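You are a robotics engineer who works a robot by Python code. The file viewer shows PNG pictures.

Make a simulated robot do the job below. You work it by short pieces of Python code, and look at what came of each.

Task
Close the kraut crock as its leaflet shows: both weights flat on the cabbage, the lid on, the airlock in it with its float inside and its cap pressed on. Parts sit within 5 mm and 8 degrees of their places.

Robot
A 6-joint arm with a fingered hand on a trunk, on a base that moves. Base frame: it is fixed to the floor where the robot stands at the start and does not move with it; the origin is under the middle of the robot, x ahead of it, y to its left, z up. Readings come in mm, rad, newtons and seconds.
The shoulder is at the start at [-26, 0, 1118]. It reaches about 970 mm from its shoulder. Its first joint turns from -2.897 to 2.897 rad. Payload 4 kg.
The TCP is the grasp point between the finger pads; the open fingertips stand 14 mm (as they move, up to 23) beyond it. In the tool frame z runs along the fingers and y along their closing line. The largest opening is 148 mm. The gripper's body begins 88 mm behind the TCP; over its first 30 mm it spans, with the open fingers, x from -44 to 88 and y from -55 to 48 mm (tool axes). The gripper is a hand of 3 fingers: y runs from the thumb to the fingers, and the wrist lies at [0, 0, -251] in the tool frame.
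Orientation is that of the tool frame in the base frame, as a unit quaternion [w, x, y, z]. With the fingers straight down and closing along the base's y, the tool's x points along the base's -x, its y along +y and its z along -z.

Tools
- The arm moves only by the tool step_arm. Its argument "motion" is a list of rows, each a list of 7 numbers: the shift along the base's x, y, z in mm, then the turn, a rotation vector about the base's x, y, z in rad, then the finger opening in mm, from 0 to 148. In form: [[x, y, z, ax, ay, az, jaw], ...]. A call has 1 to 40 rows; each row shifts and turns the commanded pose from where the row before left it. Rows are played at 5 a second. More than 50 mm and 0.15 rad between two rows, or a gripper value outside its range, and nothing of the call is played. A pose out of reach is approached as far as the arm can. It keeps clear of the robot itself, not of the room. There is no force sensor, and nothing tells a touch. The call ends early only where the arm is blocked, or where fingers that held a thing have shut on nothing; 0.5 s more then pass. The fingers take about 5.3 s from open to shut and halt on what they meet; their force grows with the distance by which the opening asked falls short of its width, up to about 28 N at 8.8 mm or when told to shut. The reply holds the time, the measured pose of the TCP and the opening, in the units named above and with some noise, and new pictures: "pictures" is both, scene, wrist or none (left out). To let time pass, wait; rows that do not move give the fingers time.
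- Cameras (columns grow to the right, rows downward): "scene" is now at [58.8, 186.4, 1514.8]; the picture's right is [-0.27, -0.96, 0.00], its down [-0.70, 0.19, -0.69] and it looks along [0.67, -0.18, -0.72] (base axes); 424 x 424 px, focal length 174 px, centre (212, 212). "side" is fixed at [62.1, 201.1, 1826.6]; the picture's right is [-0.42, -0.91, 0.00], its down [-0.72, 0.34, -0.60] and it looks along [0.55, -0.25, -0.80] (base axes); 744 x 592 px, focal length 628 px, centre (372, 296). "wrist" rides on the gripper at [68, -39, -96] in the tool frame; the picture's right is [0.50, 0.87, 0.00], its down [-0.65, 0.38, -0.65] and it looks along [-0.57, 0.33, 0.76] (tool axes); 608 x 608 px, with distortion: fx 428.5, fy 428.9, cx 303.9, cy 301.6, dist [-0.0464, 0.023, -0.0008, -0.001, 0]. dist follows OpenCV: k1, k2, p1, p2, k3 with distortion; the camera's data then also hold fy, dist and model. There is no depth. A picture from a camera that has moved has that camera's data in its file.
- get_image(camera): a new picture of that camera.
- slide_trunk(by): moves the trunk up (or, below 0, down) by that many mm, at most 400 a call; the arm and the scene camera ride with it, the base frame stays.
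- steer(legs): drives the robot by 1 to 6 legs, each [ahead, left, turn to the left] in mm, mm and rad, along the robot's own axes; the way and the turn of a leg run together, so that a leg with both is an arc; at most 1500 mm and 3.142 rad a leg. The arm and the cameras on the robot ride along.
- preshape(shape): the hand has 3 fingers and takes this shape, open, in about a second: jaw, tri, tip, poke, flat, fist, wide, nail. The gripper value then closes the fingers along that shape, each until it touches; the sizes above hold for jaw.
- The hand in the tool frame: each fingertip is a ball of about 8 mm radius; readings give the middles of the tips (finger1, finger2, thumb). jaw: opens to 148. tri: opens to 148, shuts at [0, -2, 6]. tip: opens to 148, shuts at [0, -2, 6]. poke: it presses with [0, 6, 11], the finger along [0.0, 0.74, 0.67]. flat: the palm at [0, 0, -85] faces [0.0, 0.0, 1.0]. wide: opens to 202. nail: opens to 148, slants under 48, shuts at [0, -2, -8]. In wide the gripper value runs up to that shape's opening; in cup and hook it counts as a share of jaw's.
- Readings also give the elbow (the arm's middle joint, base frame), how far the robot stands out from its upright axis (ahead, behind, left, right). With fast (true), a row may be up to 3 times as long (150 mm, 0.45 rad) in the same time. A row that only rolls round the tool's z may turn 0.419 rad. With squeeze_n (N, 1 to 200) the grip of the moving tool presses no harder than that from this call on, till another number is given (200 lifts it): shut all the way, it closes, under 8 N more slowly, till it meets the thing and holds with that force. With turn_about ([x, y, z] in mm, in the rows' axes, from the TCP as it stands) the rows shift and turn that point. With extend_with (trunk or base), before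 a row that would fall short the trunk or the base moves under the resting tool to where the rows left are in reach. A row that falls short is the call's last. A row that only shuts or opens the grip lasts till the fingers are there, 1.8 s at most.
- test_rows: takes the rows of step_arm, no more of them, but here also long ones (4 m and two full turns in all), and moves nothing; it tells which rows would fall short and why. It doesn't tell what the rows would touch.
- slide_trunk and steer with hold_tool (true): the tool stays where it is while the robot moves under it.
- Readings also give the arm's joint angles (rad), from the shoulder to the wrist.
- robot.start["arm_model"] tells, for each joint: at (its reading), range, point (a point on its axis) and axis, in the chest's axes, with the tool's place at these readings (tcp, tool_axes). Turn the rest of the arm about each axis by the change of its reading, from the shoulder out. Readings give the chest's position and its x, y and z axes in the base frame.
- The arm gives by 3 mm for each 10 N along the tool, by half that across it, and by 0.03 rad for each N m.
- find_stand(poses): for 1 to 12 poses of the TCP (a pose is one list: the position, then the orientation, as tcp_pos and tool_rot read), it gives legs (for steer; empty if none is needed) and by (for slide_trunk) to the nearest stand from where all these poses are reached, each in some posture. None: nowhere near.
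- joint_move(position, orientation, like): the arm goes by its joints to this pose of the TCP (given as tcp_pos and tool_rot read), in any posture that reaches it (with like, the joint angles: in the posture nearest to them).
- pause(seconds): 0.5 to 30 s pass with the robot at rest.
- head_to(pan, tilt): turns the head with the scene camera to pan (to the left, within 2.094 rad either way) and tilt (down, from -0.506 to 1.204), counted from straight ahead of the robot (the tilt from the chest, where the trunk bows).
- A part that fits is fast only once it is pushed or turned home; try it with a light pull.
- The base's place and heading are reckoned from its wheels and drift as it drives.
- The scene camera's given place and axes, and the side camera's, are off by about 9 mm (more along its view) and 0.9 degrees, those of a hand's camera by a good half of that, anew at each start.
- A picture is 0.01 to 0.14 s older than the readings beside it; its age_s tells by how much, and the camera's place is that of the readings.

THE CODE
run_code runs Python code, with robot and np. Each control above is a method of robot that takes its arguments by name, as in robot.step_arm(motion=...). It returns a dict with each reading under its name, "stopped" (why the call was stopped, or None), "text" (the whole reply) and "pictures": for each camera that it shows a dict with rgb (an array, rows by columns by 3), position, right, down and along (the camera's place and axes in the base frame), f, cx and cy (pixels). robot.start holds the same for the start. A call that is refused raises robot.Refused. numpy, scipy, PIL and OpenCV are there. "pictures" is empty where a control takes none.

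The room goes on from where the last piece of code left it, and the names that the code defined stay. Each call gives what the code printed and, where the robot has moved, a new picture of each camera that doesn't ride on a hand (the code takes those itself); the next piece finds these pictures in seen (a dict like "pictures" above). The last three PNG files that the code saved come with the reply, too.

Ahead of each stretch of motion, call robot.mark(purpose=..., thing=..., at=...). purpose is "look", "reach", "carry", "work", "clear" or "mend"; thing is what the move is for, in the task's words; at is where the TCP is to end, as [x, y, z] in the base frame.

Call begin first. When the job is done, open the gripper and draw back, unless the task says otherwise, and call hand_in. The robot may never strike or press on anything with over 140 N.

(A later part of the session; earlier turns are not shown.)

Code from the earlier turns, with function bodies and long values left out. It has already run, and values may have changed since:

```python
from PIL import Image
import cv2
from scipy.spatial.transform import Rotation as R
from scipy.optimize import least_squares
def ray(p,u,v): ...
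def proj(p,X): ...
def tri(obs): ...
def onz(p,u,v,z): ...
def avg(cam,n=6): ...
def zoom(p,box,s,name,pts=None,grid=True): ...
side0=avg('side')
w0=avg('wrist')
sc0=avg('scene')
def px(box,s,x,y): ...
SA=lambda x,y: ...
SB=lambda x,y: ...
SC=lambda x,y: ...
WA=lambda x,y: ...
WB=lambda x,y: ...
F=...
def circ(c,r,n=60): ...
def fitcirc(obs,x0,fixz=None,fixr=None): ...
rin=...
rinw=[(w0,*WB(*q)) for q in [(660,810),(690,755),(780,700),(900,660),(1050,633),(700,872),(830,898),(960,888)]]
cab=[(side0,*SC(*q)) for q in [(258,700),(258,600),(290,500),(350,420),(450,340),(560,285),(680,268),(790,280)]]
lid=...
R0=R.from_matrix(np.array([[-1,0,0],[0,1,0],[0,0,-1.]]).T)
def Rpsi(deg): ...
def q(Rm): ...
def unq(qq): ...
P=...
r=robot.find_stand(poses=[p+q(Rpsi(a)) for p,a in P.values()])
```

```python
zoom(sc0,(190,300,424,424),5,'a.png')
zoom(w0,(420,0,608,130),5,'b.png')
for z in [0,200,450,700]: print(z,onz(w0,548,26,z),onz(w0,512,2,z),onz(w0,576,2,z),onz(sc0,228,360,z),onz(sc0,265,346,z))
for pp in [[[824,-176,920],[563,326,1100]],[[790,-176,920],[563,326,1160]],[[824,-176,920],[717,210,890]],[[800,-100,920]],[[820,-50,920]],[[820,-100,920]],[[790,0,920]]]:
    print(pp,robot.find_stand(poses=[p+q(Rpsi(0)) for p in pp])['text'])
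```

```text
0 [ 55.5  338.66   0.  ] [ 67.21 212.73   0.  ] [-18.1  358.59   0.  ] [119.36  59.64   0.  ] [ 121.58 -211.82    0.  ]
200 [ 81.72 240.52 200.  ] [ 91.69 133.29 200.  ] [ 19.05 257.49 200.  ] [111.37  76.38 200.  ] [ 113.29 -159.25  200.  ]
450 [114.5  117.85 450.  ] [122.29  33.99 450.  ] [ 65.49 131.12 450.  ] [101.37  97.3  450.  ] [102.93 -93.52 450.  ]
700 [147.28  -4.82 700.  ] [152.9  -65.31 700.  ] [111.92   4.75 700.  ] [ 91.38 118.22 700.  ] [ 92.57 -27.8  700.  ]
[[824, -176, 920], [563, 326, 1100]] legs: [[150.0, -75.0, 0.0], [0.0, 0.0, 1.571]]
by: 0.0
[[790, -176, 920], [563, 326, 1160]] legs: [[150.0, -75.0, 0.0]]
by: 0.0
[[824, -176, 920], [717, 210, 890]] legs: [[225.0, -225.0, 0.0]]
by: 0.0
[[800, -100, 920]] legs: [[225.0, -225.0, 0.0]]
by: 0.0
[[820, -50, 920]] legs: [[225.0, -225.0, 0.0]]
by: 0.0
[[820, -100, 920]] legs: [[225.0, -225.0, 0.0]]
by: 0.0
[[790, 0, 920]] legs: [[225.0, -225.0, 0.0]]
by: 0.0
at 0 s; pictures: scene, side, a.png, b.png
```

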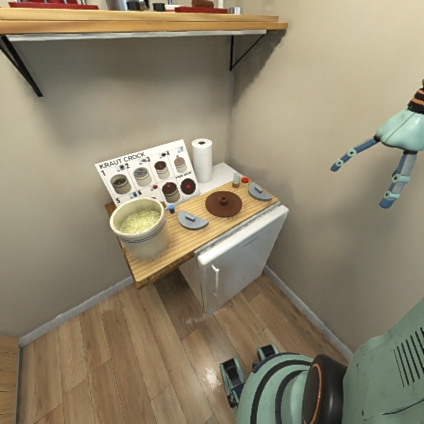

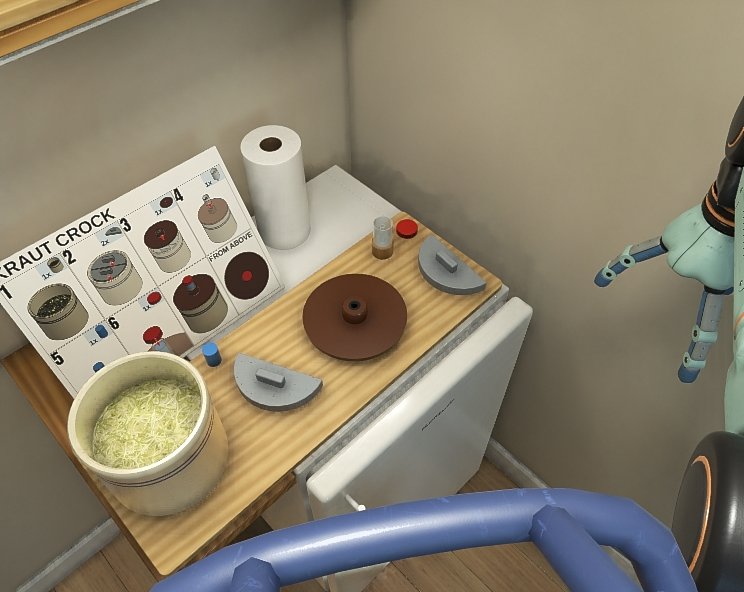

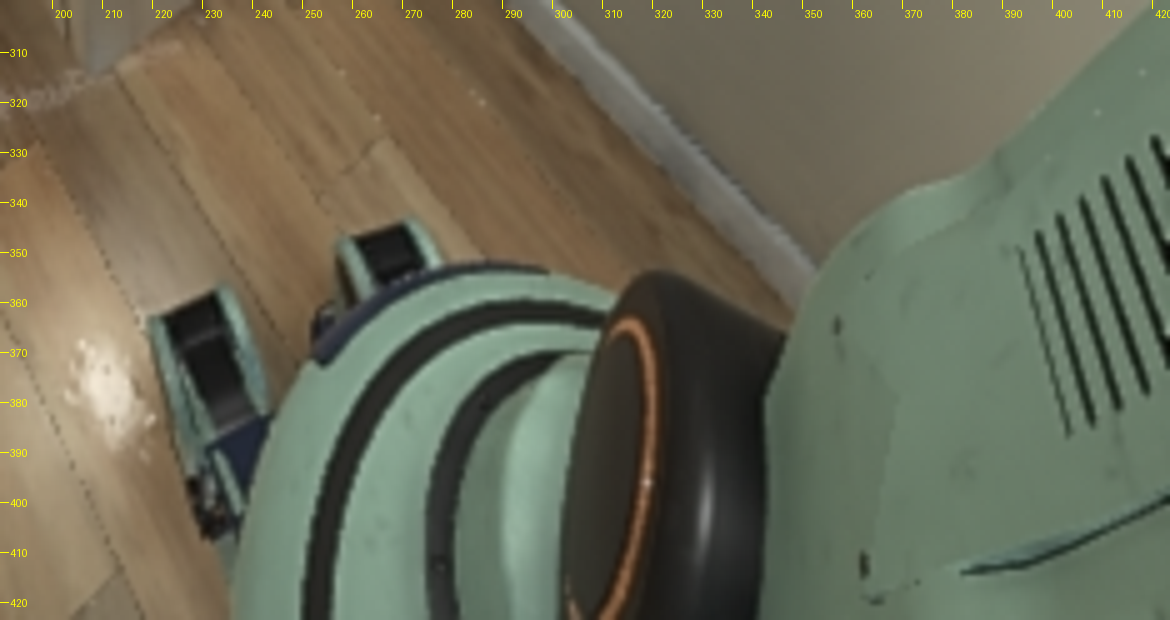

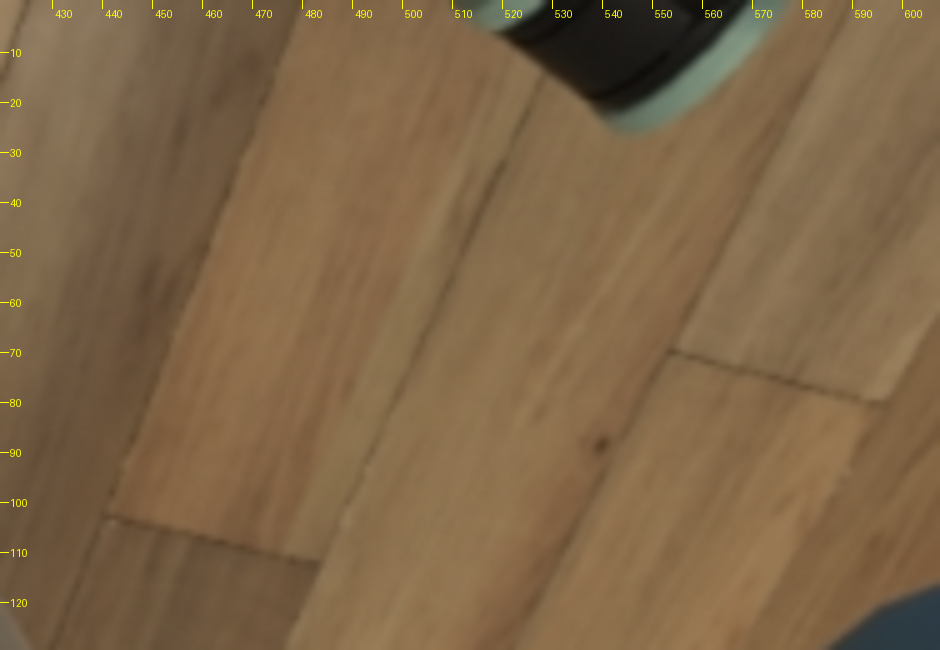

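```python
robot.mark(purpose='reach',thing='first weight',at=[620,-226,1251])
r=robot.steer(legs=[[192,-161,0.47]])
print(r['text'])
w1=avg('wrist');Image.fromarray(w1['rgb']).resize((1216,1216),Image.BICUBIC).save('a.png')
print({k:v for k,v in w1.items() if k!='rgb'})
last=r
```

```text
clock: 7.9
tcp_pos: [583.4, -241.6, 1250.1]
tool_rot: [0.001, -0.202, 0.979, 0.0]
width: 148.1
shape: jaw
fingertips: [[71.2, 40.8, 5.9], [-70.9, 42.0, 5.4], [-0.5, -82.5, 6.2]]
joint angles: [0.81, 0.024, 0.0, 1.506, 0.101, 1.515, -2.381]
elbow: [260.9, -106.2, 1482.4]
trunk travel left (down, up): [-268.0, 48.0]
robot x, y, heading: [195.0, -97.5, 0.409]
stands out: [383.0, 282.0, 352.0, 374.0]
chest position: [143.2, -121.8, 1122.8]
chest axes: [[0.9097, 0.3912, -0.1393], [-0.3951, 0.9187, 0.0002], [0.128, 0.0548, 0.9903]]
head pan, tilt: [-0.269, 0.806]
stopped in leg 1: the robot was blocked; the commanded pose is now the measured one
{'position': array([ 536.9, -305.4, 1347.7]), 'right': array([-0.8,  0.6,  0. ]), 'down': array([0.45, 0.61, 0.66]), 'along': array([ 0.39,  0.53, -0.76]), 'f': 428.5, 'cx': 303.9, 'cy': 301.6, 'fy': 428.9, 'dist': array([-0.05,  0.02, -0.  , -0.  ,  0.  ]), 'model': 'radial', 'age_s': 0.041}
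at 8 s; pictures: scene, side, a.png
```

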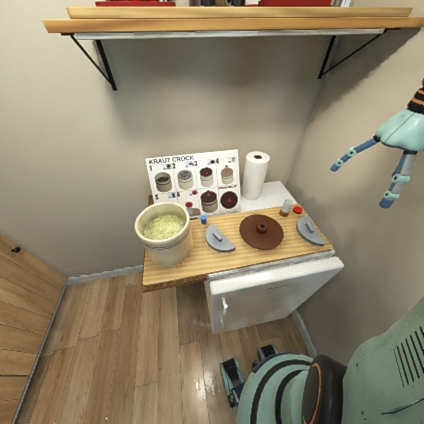

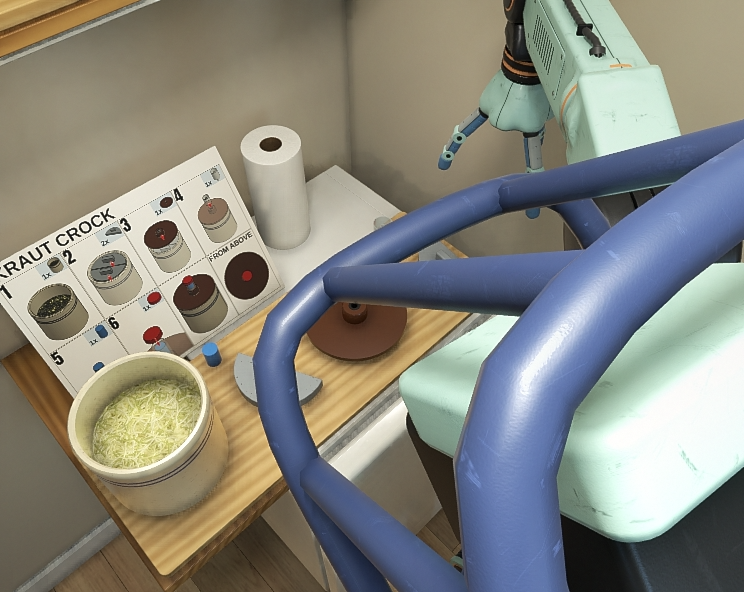

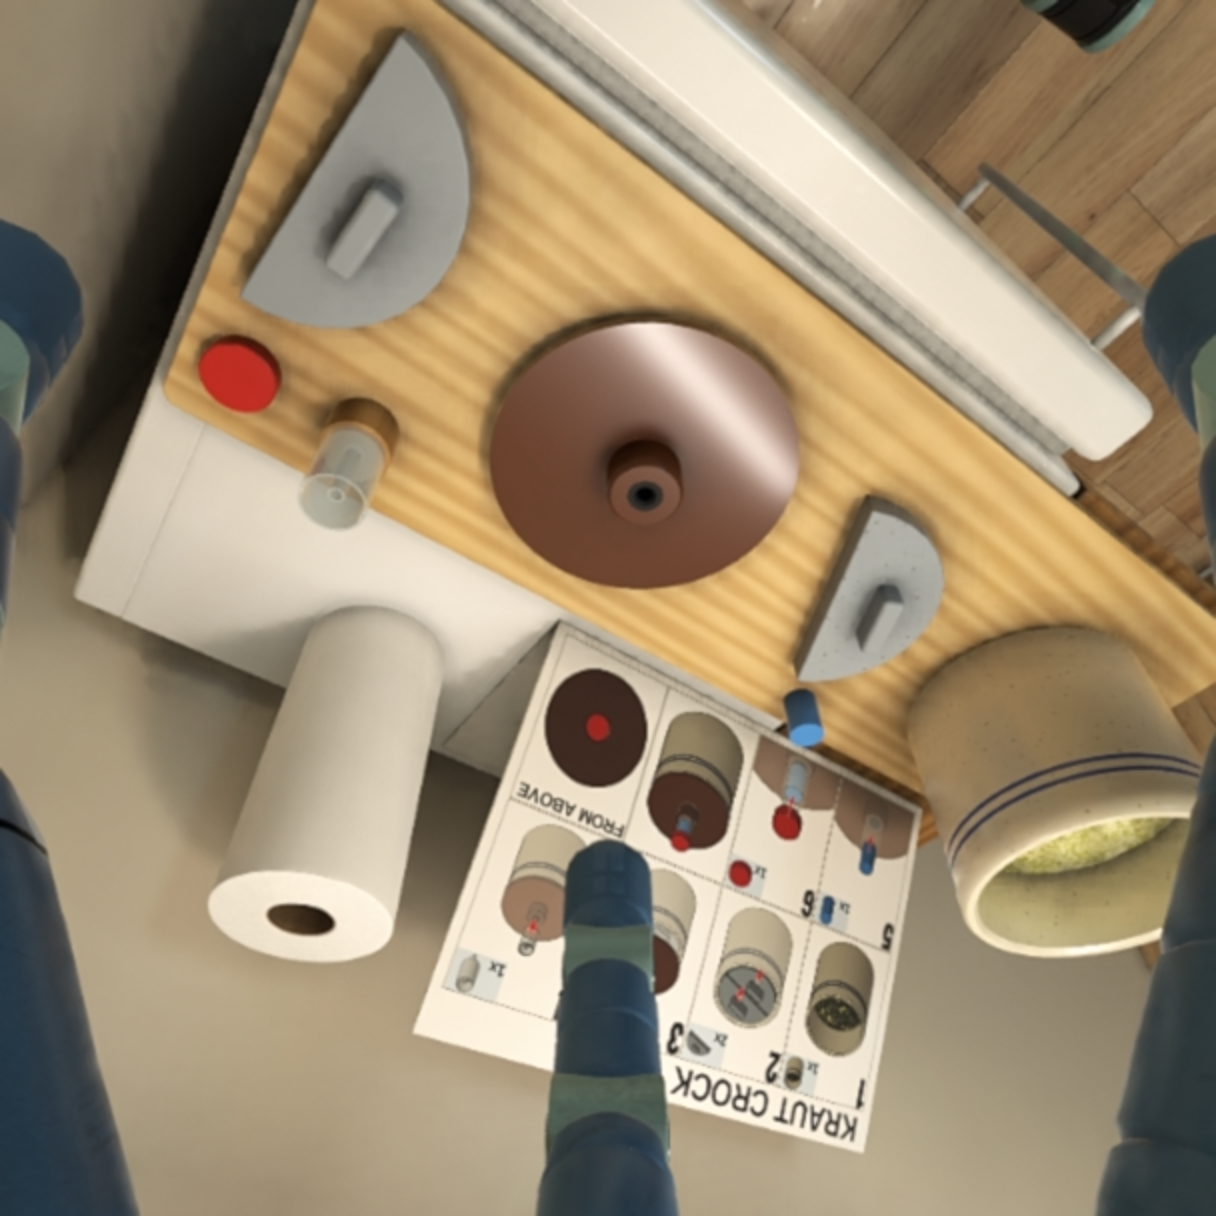

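```python
side1=avg('side');sc1=avg('scene')
def shift(a,b,box):
    A=cv2.cvtColor(a['rgb'],cv2.COLOR_RGB2GRAY)[box[1]:box[3],box[0]:box[2]].astype(np.float32);B=cv2.cvtColor(b['rgb'],cv2.COLOR_RGB2GRAY)[box[1]:box[3],box[0]:box[2]].astype(np.float32)
    return np.round(cv2.phaseCorrelate(A,B,cv2.createHanningWindow(A.shape[::-1],cv2.CV_32F))[0],2)
print(shift(side0,side1,(56,340,236,520)),shift(side0,side1,(230,110,350,230)))
def state(): 
    return last
P['top']=([563,326,1170],0);P['cr1']=([530,315,1000],110);P['cr2']=([600,340,1000],-70);P['cr3']=([600,340,1100],-70)
for k,(p,a) in P.items():
    d=np.array(p)-last['tcp_pos'];rv=(Rpsi(a)*unq(last['tool_rot']).inv()).as_rotvec()
    print(k,robot.test_rows(motion=[[*d,*rv,60]])['text'].split('\n')[0])
zoom(w1,(80,0,260,280),5,'a.png')
zoom(w1,(230,140,490,390),5,'b.png')
zoom(w1,(440,300,608,490),6,'c.png')
```

```text
[-0.02  0.01] [-0.01 -0.04]
A every row is in reach
B every row is in reach
lid every row is in reach
air every row is in reach
airup every row is in reach
cap every row is in reach
float every row is in reach
cr1 every row is in reach
cr2 every row is in reach
top every row is in reach
cr3 every row is in reach
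at 8 s; pictures: scene, side, a.png, b.png, c.png
```

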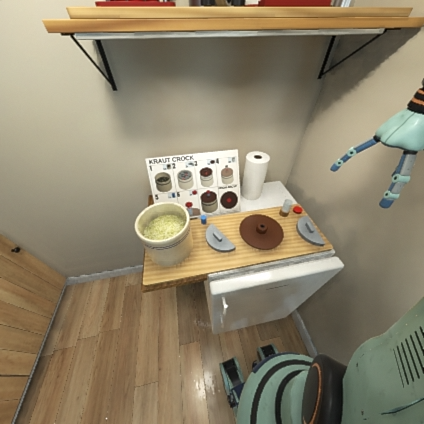

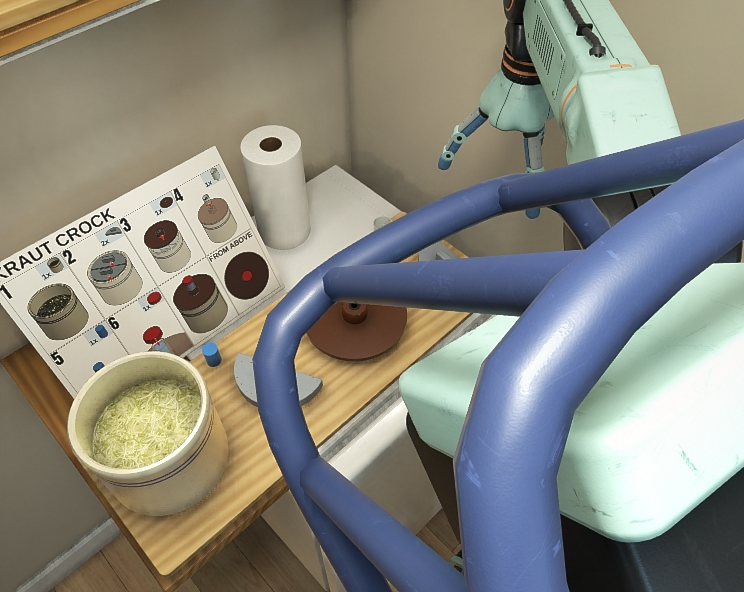

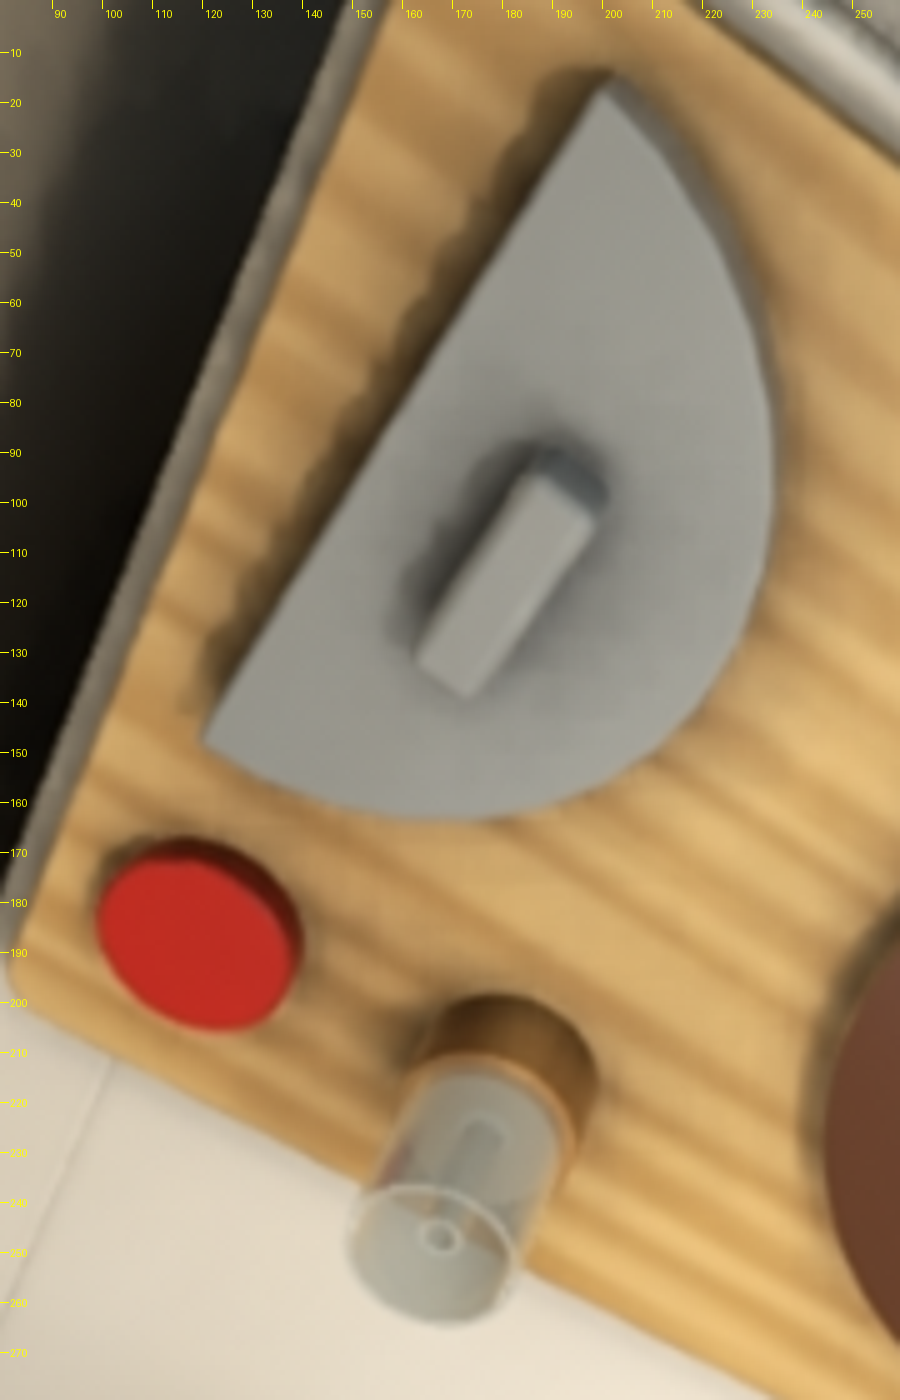

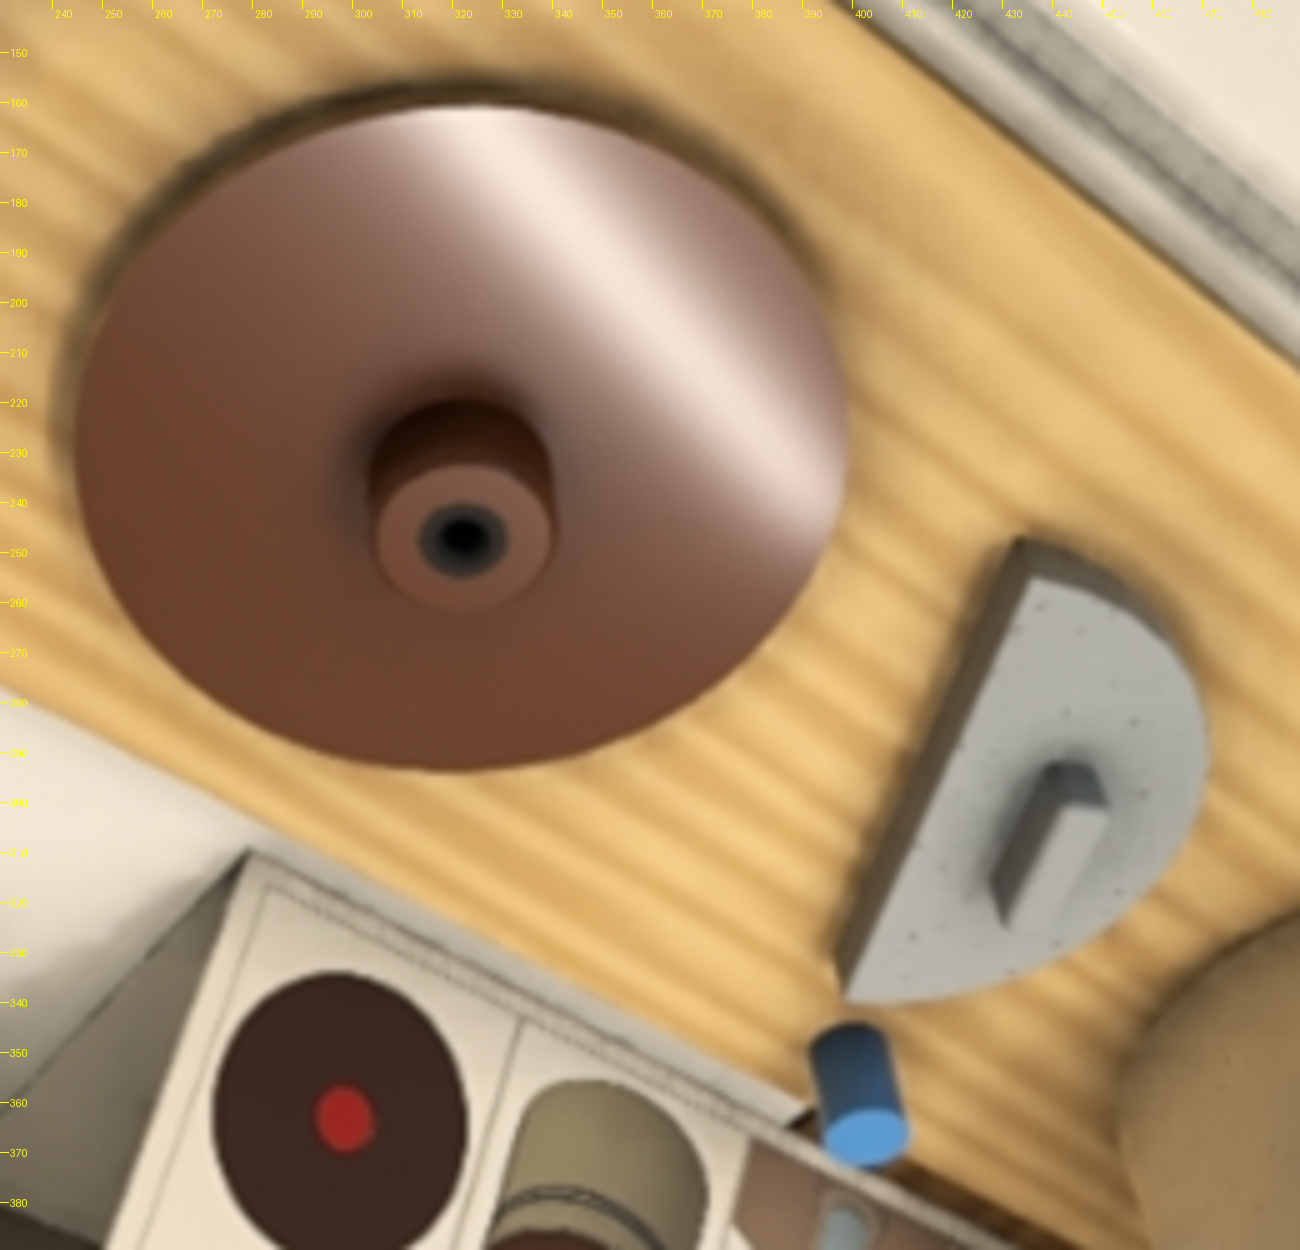

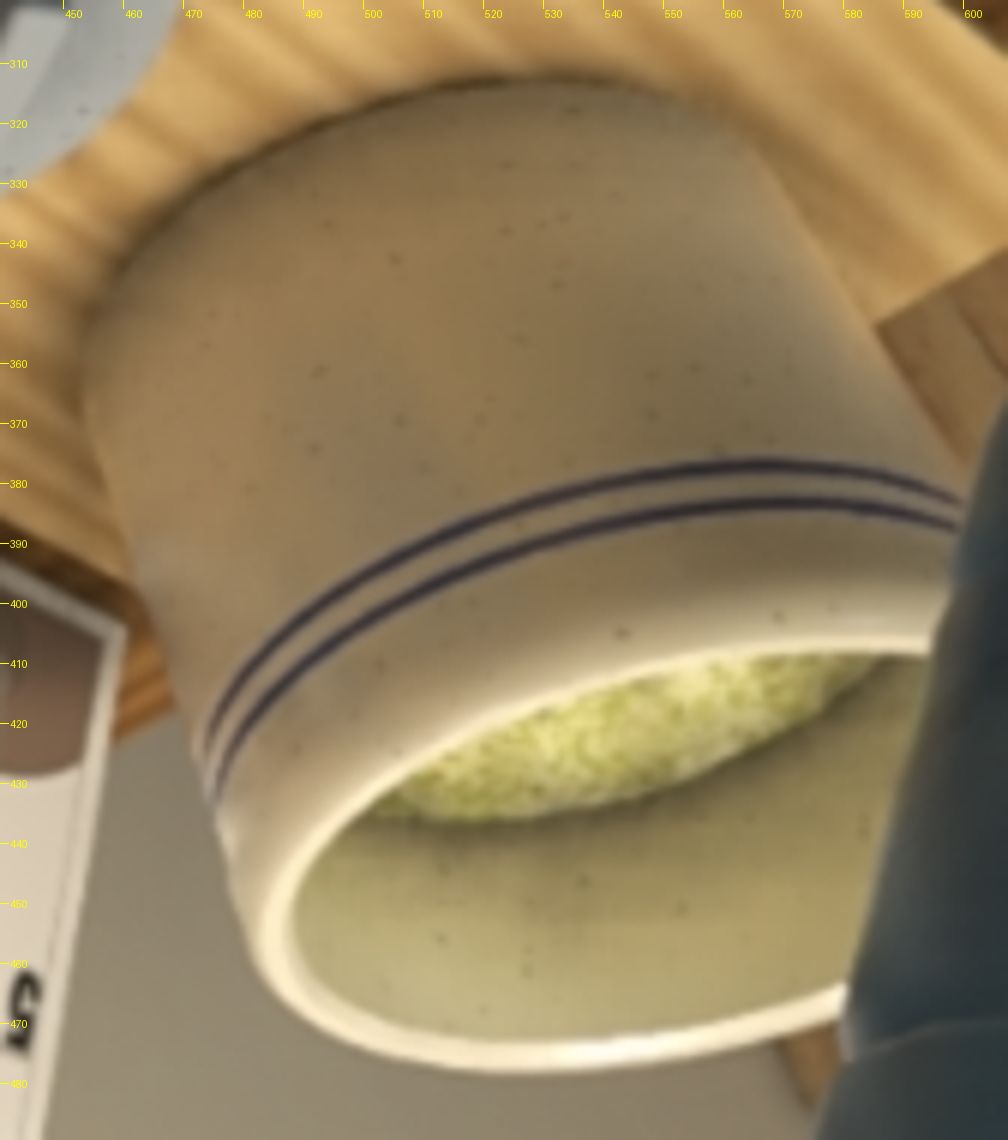

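```python
VA=lambda x,y:px((80,0),5,x,y); VB=lambda x,y:px((230,140),5,x,y); VC=lambda x,y:px((440,300),6,x,y)
IM={'side':side0,'w0':w0,'w1':w1}
OBS=[]
for k,(s,w) in F.items(): OBS+= [(k,'side',*s),(k,'w0',*w)]
for k,uv in {'hole':VB(463,540),'cap':VA(195,945),'airtop':VA(429,1256),'B_far':VA(201,741),'B_near':VA(601,88),'B_h':VA(507,586),'A_far':VB(841,1001),'A_near':VB(1031,576),'A_h':VB(1057,868),'float':VB(865,1137)}.items(): OBS.append((k,'w1',*uv))
OBS+=[('towel','side',270.5,144),('towel','w0',238,549),('towel','w1',150,459)]
def camcorr(p,c):
    Rm=np.array([p['right'],p['down'],p['along']]).T
    U,_,Vt=np.linalg.svd(Rm);Rm=U@Vt
    o=dict(p);o['position']=p['position']+Rm@c[:3];R2=Rm@R.from_rotvec(c[3:6]/1000).as_matrix()
    o['right'],o['down'],o['along']=R2.T;return o
def basecorr(p,c):
    Rz=R.from_rotvec([0,0,c[2]/1000]).as_matrix();o=dict(p)
    o['position']=Rz@p['position']+[c[0],c[1],0]
    for k in ['right','down','along']:o[k]=Rz@p[k]
    return o
SAMEZ=[('A_far','A_near'),('B_far','B_near'),('A_far','B_far'),('A_h','B_h')]
def BA(verbose=True,extra=None):
    global CW,CS,PT,CAM
    names=sorted({o[0] for o in OBS});wn=[k for k in IM if k not in('side',)]
    X0=[tri([(IM[o[1]],o[2],o[3]) for o in OBS if o[0]==n])[0] for n in names]
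    def un(x):
        cw,cs,cb=x[:6],x[6:12],x[12:15];pe=x[15:15+6*len(wn)].reshape(-1,6);X=dict(zip(names,x[15+6*len(wn):].reshape(-1,3)))
        C={'side':camcorr(IM['side'],cs)}
        for k,e in zip(wn,pe): C[k]=camcorr(IM[k],cw+e)
        C['w0']=basecorr(C['w0'],cb);C['side']=basecorr(C['side'],cb)
        return cw,cs,cb,pe,X,C
    def f(x):
        cw,cs,cb,pe,X,C=un(x)
        res=[(proj(C[o[1]],X[o[0]])[0]-o[2:4])/(o[4] if len(o)>4 else .4) for o in OBS]
        res+=[cw/[3,3,4,6,6,6],cs/[6,6,9,10,10,10],cb/[6,6,10],(pe/[.3,.3,.3,1,1,1]).ravel(),[(X[a][2]-X[b][2])/.3 for a,b in SAMEZ]]
        if extra: res.append(extra(cw,X,C))
        return np.concatenate(res)
    s=least_squares(f,np.r_[np.zeros(15+6*len(wn)),np.ravel(X0)],loss='soft_l1',f_scale=2)
    cw,cs,cb,pe,PT,CAM=un(s.x);CW,CS=cw,cs
    sd=np.sqrt(np.diag(np.linalg.inv(s.jac.T@s.jac)))
    if verbose:
        print('cw',cw,sd[:6]);print('cs',cs,'cb',cb,'rms',np.sqrt(np.mean(s.fun**2)),'max',np.abs(s.fun).max())
        for n,e in zip(names,sd[15+6*len(wn):].reshape(-1,3)):print(n,PT[n],e)
    return s
s=BA()
```

```text
cw [ 1.11 -1.12  0.89 -9.09 -0.12 -6.14] [3.   2.96 3.69 3.16 4.23 4.36]
cs [ 0.61 -5.71 -3.73  2.87 -0.22  7.87] cb [ 2.21  3.68 -8.43] rms 0.4869951962095791 max 1.515487429277977
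A_far [703.98 163.48 893.08] [4.82 5.64 6.89]
A_h [623.   130.23 913.82] [4.2  5.19 6.68]
A_near [589.01  51.5  893.05] [3.89 4.52 6.88]
B_far [ 803.16 -280.26  893.02] [5.3  3.83 6.9 ]
B_h [ 717.33 -264.76  913.86] [4.46 3.57 6.68]
B_near [ 647.22 -313.54  892.96] [3.95 3.64 6.9 ]
airtop [ 822.16 -178.42  952.61] [5.3  3.77 6.37]
cap [ 850.59 -249.06  882.54] [5.81 3.91 7.27]
float [721.42 206.2  909.51] [5.03 6.03 6.89]
hole [692.71 -57.64 916.34] [4.29 3.92 6.62]
towel [ 976.66  -24.81 1085.06] [6.67 4.74 5.24]
at 8 s; pictures: none, as the robot has not moved
```

```python
from scipy.interpolate import CubicSpline, PchipInterpolator
cmd={'p':np.array(last['tcp_pos'],float),'R':unq(last['tool_rot']),'w':148.}
def psi_of(Rm):
    y=Rm.as_matrix()[:,1];return np.degrees(np.arctan2(-y[0],y[1]))
def plan(wps,v=40,wv=0.13,nmin=2,rad=40):
    # wps: list of (pos, Rotation, width); corners rounded, eased in and out
    P=[cmd['p']]+[np.array(w[0],float) for w in wps];Rs=[cmd['R']]+[w[1] for w in wps];W=[cmd['w']]+[w[2] for w in wps]
    L=[max(np.linalg.norm(P[i+1]-P[i])/v,(Rs[i+1]*Rs[i].inv()).magnitude()/wv,1e-3) for i in range(len(wps))]
    S=np.r_[0,np.cumsum(L)];T=S[-1]
    def lin(s):
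        s=min(max(s,0),T);i=min(np.searchsorted(S,s,'right')-1,len(L)-1);t=(s-S[i])/L[i]
        return P[i]+t*(P[i+1]-P[i]),R.from_rotvec(t*(Rs[i+1]*Rs[i].inv()).as_rotvec())*Rs[i],W[i]+t*(W[i+1]-W[i])
    def at(s):
        p,Rr,w=lin(s)
        for i in range(1,len(P)-1):
            h=min(rad/v,L[i-1]/2,L[i]/2)
            if abs(s-S[i])<h:
                t=(s-S[i]+h)/(2*h);p=(1-t)**2*lin(S[i]-h)[0]+2*t*(1-t)*P[i]+t*t*lin(S[i]+h)[0]
        return p,Rr,w
    n=nmin
    while True:
        k=np.arange(n);sp=np.minimum(1,np.minimum(k+.8,n-k-.3)/2.5)
        if sp.sum()>=T:break
        n+=1
    ss=np.cumsum(sp)/sp.sum()*T
    rows=[];pp,Rp=P[0],Rs[0]
    for s in ss:
        p,Rr,w=at(s);rows.append([*map(float,p-pp),*map(float,(Rr*Rp.inv()).as_rotvec()),float(w)]);pp,Rp=p,Rr
    return rows,(P[-1],Rs[-1],W[-1])
def show(r):
    Rm=unq(r['tool_rot']);print('t',r['clock'],'tcp',np.array(r['tcp_pos']),'cmd',cmd['p'],'psi %.2f'%psi_of(Rm),'z',np.round(Rm.as_matrix()[:2,2]*1000,1),'w',r['width'],r['fingertips'],'q',r['joint angles'],'chest',r['chest position'],'STOP' if r['stopped'] else '',r['stopped'] or '')
def go(wps,hold=0,squeeze=None,**k):
    global last
    rows,end=plan(wps,**k);rows+=[[0,0,0,0,0,0,float(end[2])]]*hold
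    kw={} if squeeze is None else {'squeeze_n':squeeze}
    r=robot.step_arm(motion=rows,**kw);last=r
    cmd['p'],cmd['R'],cmd['w']=end
    if r['stopped']:
        print(r['text']);cmd['p']=np.array(r['tcp_pos'],float);cmd['R']=unq(r['tool_rot'])
    show(r);return r
def grip(w,n=1,squeeze=None):
    global last
    kw={} if squeeze is None else {'squeeze_n':squeeze}
    r=robot.step_arm(motion=[[0,0,0,0,0,0,w]]*n,**kw);last=r;cmd['w']=w;show(r);return r
RD={}
def snap(name,fn='a.png'):
    p=avg('wrist');IM[name]=p;RD[name]=last;zoom(p,(0,0,608,608),2,fn);return p
robot.mark(purpose='reach',thing='first weight',at=[716,-260,908])
r=go([([716,-260,1020],Rpsi(12),70),([716,-260,980],Rpsi(12),62)],v=30)
w2=snap('w2')
```

```text
t 11.0 tcp [ 713.2 -258.9  980.5] cmd [ 716. -260.  980.] psi 11.93 z [-1.8 -2.2] w 59.2 [[31.3, 17.9, 4.5], [-32.5, 17.8, 4.5], [0.2, -37.6, 5.5]] q [0.696, 0.539, 0.0, 1.518, 0.103, 0.979, -2.122] chest [141.7, -122.7, 1122.1]
at 11 s; pictures: scene, side, a.png
```

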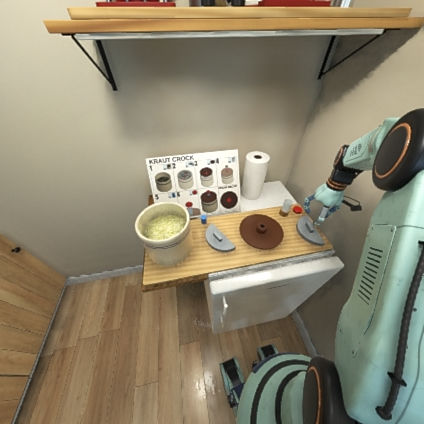

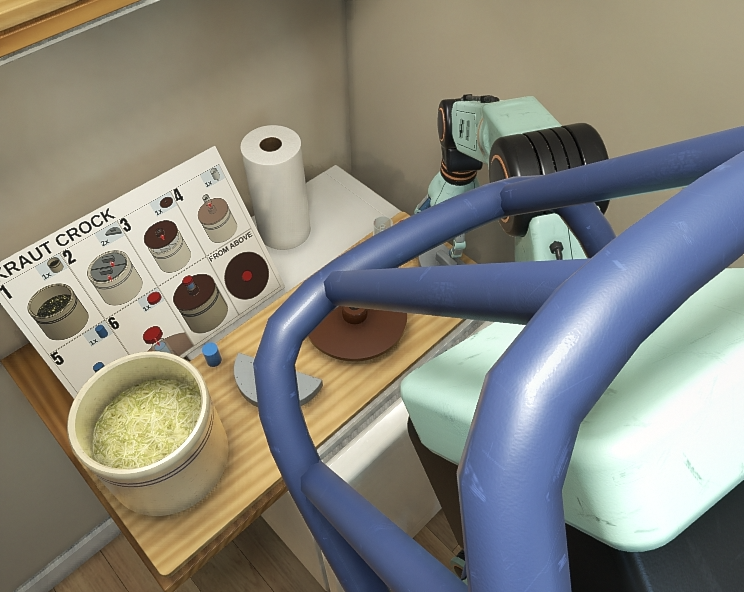

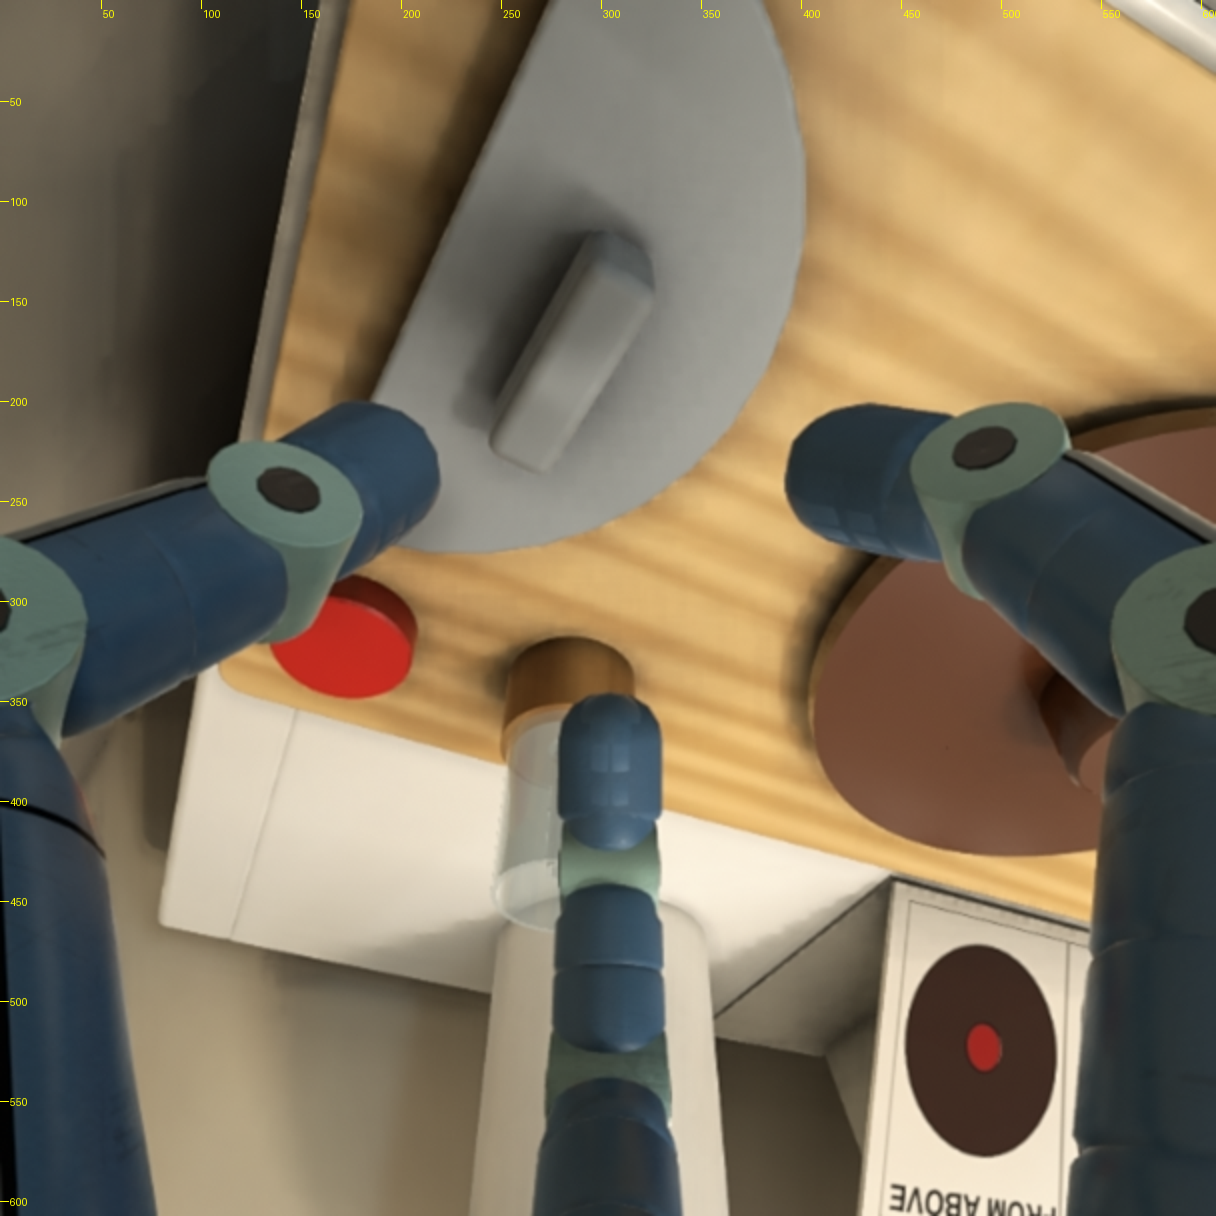

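```python
def tool(r): return np.array(r['tcp_pos'],float),unq(r['tool_rot']).as_matrix()
def tips_w(r):
    t,Rm=tool(r);return t+np.array(r['fingertips'])@Rm.T
def sph(p,c,rad,n=40):
    d=c-p['position'];d/=np.linalg.norm(d);a=np.cross(d,[0,0,1.]);a/=np.linalg.norm(a);b=np.cross(d,a);t=np.linspace(0,6.283,n)[:,None]
    return proj(p,c+rad*(np.cos(t)*a+np.sin(t)*b))
t,Rm=tool(last);print((w2['position']-t)@Rm, np.round(np.array([w2['right'],w2['down'],w2['along']])@Rm,4).tolist())
print([robot.get_image(camera='wrist')['pictures']['wrist']['position'] for i in range(4)])
print(robot.get_image(camera='wrist').keys())
pts=np.vstack([sph(w2,c,8) for c in tips_w(last)])
zoom(w2,(110,90,470,440),3.5,'a.png',pts)
zoom(w2,(420,420,560,600),6,'b.png')
zoom(w1,(20,280,320,400),4,'c.png')
```

```text
[ 67.14 -40.2  -97.68] [[0.5015, 0.8651, 0.0002], [-0.6539, 0.3791, -0.6547], [-0.5664, 0.3283, 0.7559]]
[array([ 656. , -311.9, 1078.4]), array([ 656. , -311.9, 1078.4]), array([ 656. , -311.9, 1078.4]), array([ 656. , -311.9, 1078.4])]
dict_keys(['stopped', 'text', 'taken', 'pictures'])
at 11 s; pictures: a.png, b.png, c.png
```

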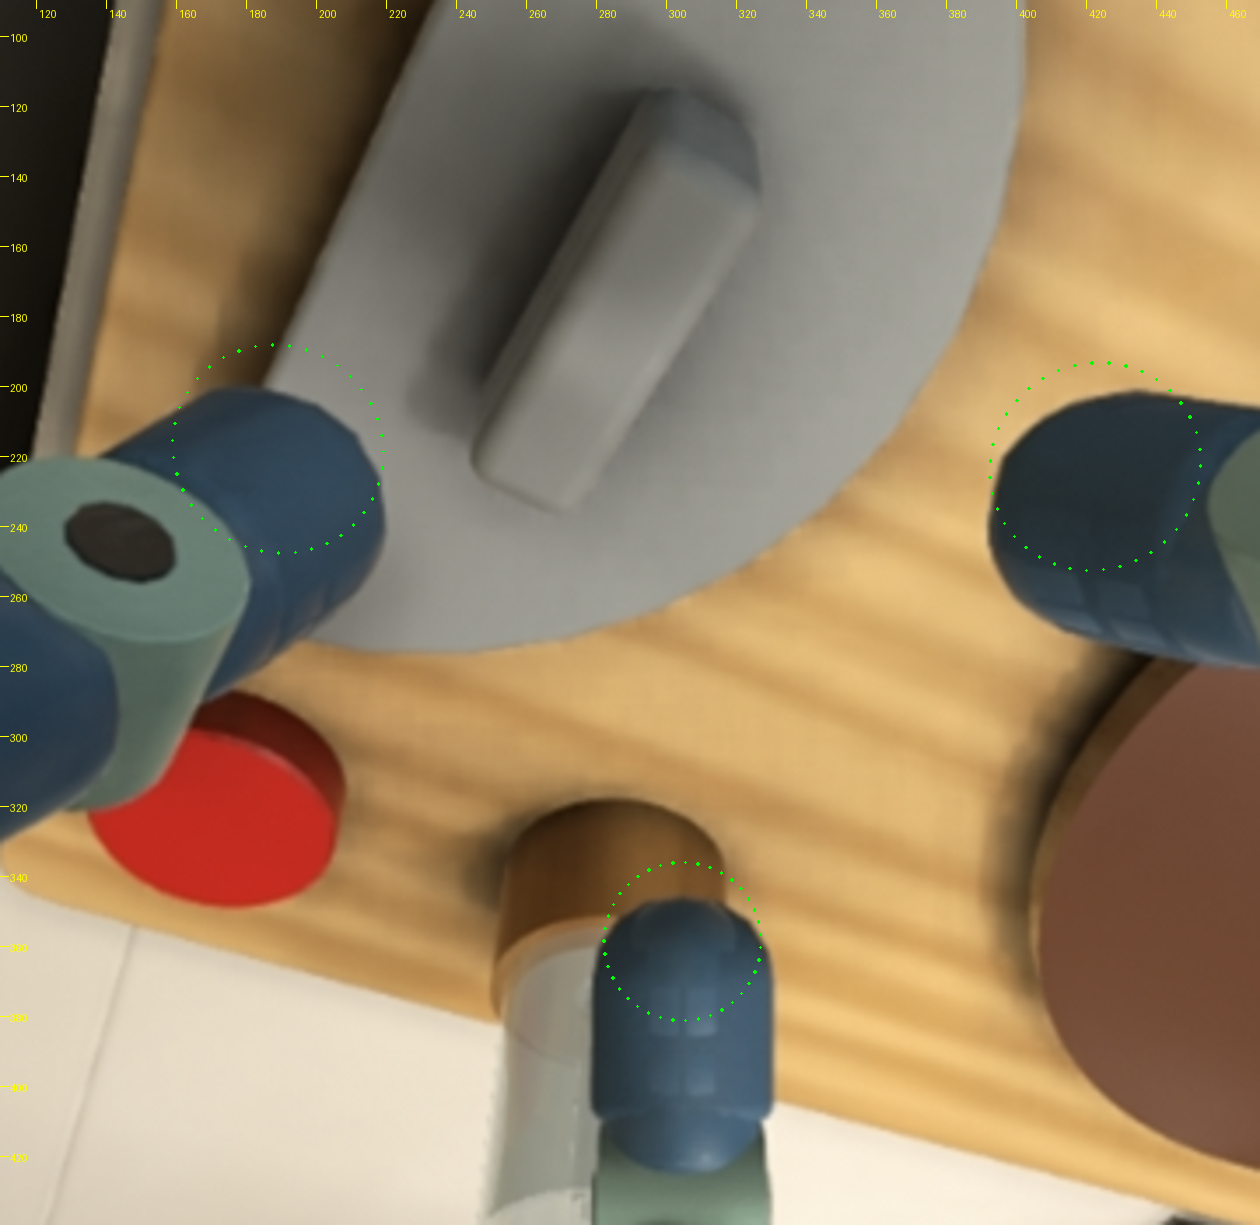

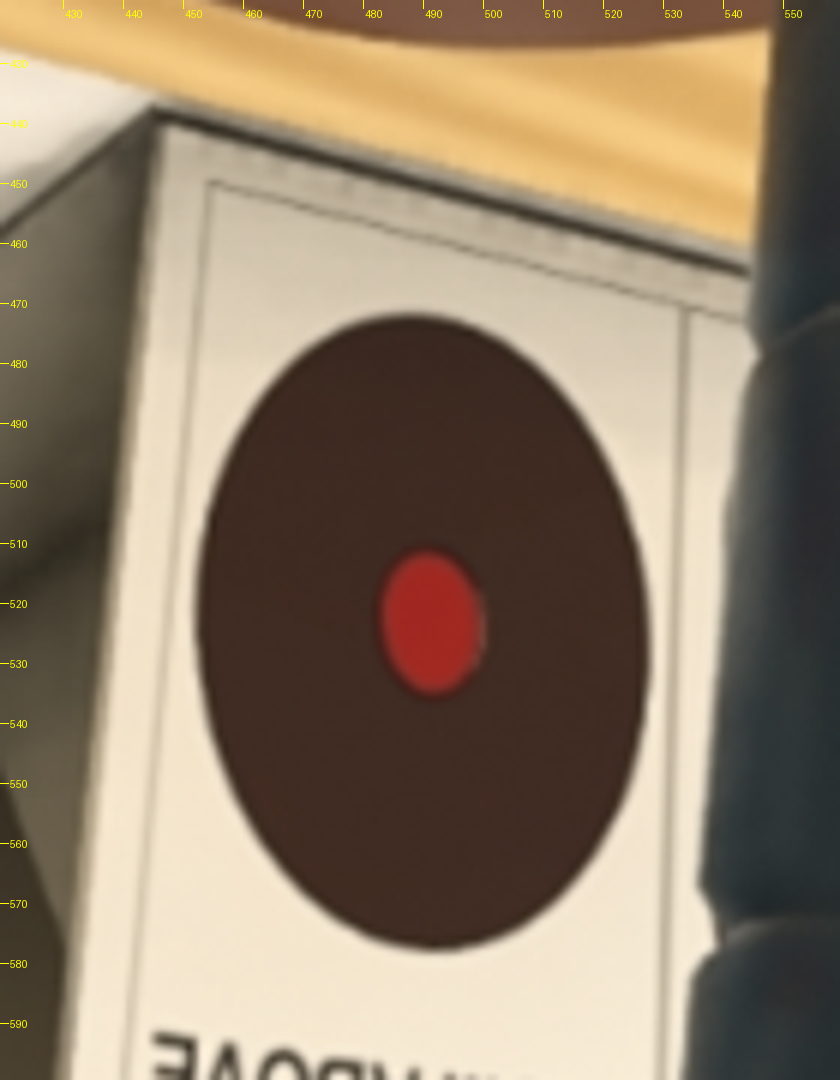

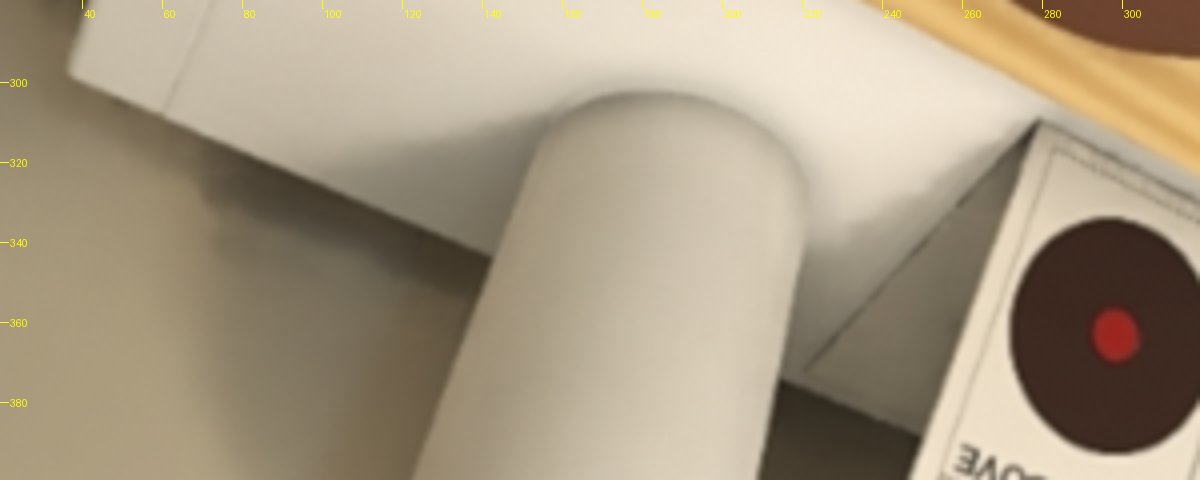

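```python
def blob(p,uv,rad,fn):
    u,v=int(round(uv[0])),int(round(uv[1]));a=p['rgb'][max(v-rad,0):v+rad+1,max(u-rad,0):u+rad+1].astype(float);m=fn(a)
    lo,hi=np.percentile(m,15),m.max();m=np.clip(((m-lo)/(hi-lo)-.3)/.4,0,1);yy,xx=np.mgrid[:m.shape[0],:m.shape[1]]
    return (max(u-rad,0)+(m*xx).sum()/m.sum(),max(v-rad,0)+(m*yy).sum()/m.sum())
red=lambda a:a[...,0]-a[...,1]
for k,uv,rad in [('side',(247,275.5),9),('w0',(335,443.5),9),('w1',(298.5,363),11),('w2',(491,523),18)]:
    b=blob(IM[k],uv,rad,red);print(k,b);OBS.append(('dot',k,*b,.25))
UA=lambda x,y:px((110,90),3.5,x,y);UB=lambda x,y:px((420,420),6,x,y)
OBS+=[('B_h','w2',*UA(610,340),1.),('cap','w2',*UA(211,816),.7),('lc','w2',*UB(209,181)),('lc','w1',*VB(267,885)),('lc','w0',*WA(960,850),.7),('ld','w2',*UB(685,307)),('ld','w1',*VB(524,1016)),
('fr','w2',115,468.7,.7),('fr','w1',*px((20,280),4,162,115),.7)]
s=BA()
C=CAM['w2'];zt=PT['B_far'][2]
edge=[onz(C,*UA(*q_),zt) for q_ in [(265,385),(432,2)]]+[onz(C,278,0,zt)];print(edge)
arc=[(C,*UA(*q_)) for q_ in [(330,643),(450,652),(600,628),(750,558),(880,445),(970,310),(1018,160),(1025,30)]]+[(C,382,0)]
arc1=[(CAM['w1'],*VA(*q_)) for q_ in [(300,795),(450,822),(600,790),(720,680),(774,500),(755,330),(680,175)]]
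print(fitcirc(arc,[720,-300,zt,82],fixz=zt),fitcirc(arc1,[720,-300,zt,82],fixz=zt),fitcirc(arc+arc1,[720,-300,zt,82]))
print([onz(C,*UA(*q_),PT['B_h'][2]) for q_ in [(468,470),(570,520),(765,200),(655,135)]])
pts=np.vstack([sph(C,c,8) for c in tips_w(last)])
zoom(w2,(110,90,470,440),3.5,'a.png',pts)
```

```text
side (np.float64(246.62723146747354), np.float64(275.3373676248109))
w0 (np.float64(334.5031866650325), np.float64(443.6090207133227))
w1 (np.float64(298.41089649722244), np.float64(363.30902075633963))
w2 (np.float64(491.3426541390428), np.float64(523.2816208693848))
cw [ -0.61  -1.55   0.36 -11.9   -0.82  -9.08] [2.64 2.84 3.46 2.25 3.23 4.09]
cs [ 2.07 -5.3  -4.44  5.3  -1.79  7.07] cb [ 2.29  3.64 -7.8 ] rms 0.5286536426205241 max 1.9835276099387074
A_far [706.04 163.63 893.54] [3.88 3.6  3.79]
A_h [624.94 130.12 913.99] [3.67 3.44 3.77]
A_near [591.03  50.98 893.46] [3.44 3.27 3.79]
B_far [ 806.66 -280.71  893.51] [3.32 3.01 3.79]
B_h [ 721.09 -265.43  914.01] [3.07 2.91 3.77]
B_near [ 650.25 -314.41  893.46] [2.98 2.86 3.8 ]
airtop [ 824.9  -178.69  953.73] [3.3  3.14 3.8 ]
cap [ 853.86 -249.37  883.42] [3.52 3.09 3.96]
dot [845.16  95.59 918.01] [3.73 3.56 3.74]
float [723.26 206.38 910.21] [4.01 3.69 3.9 ]
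fr [1115.78 -170.95  856.18] [5.76 4.01 4.63]
hole [695.17 -57.99 916.86] [3.27 3.14 3.79]
lc [833.43  38.85 869.04] [3.67 3.67 3.86]
ld [802.94 135.04 868.73] [3.88 3.94 3.93]
towel [ 978.92  -24.39 1086.89] [3.67 3.68 3.66]
[array([ 766.64, -289.85,  893.51]), array([ 711.89, -301.98,  893.51]), array([ 676.59, -308.07,  893.51])]
(array([ 729.46, -300.85,  893.51,   80.48]), np.float64(0.23463586910812514)) (array([ 729.24, -300.76,  893.51,   80.8 ]), np.float64(0.21675695247963617)) (array([ 729.93, -300.79,  892.13,   81.1 ]), np.float64(0.24746616955536188))
[array([ 747.13, -267.17,  914.01]), array([ 744.18, -253.03,  914.01]), array([ 697.42, -263.83,  914.01]), array([ 700.33, -277.5 ,  914.01])]
at 11 s; pictures: a.png
```

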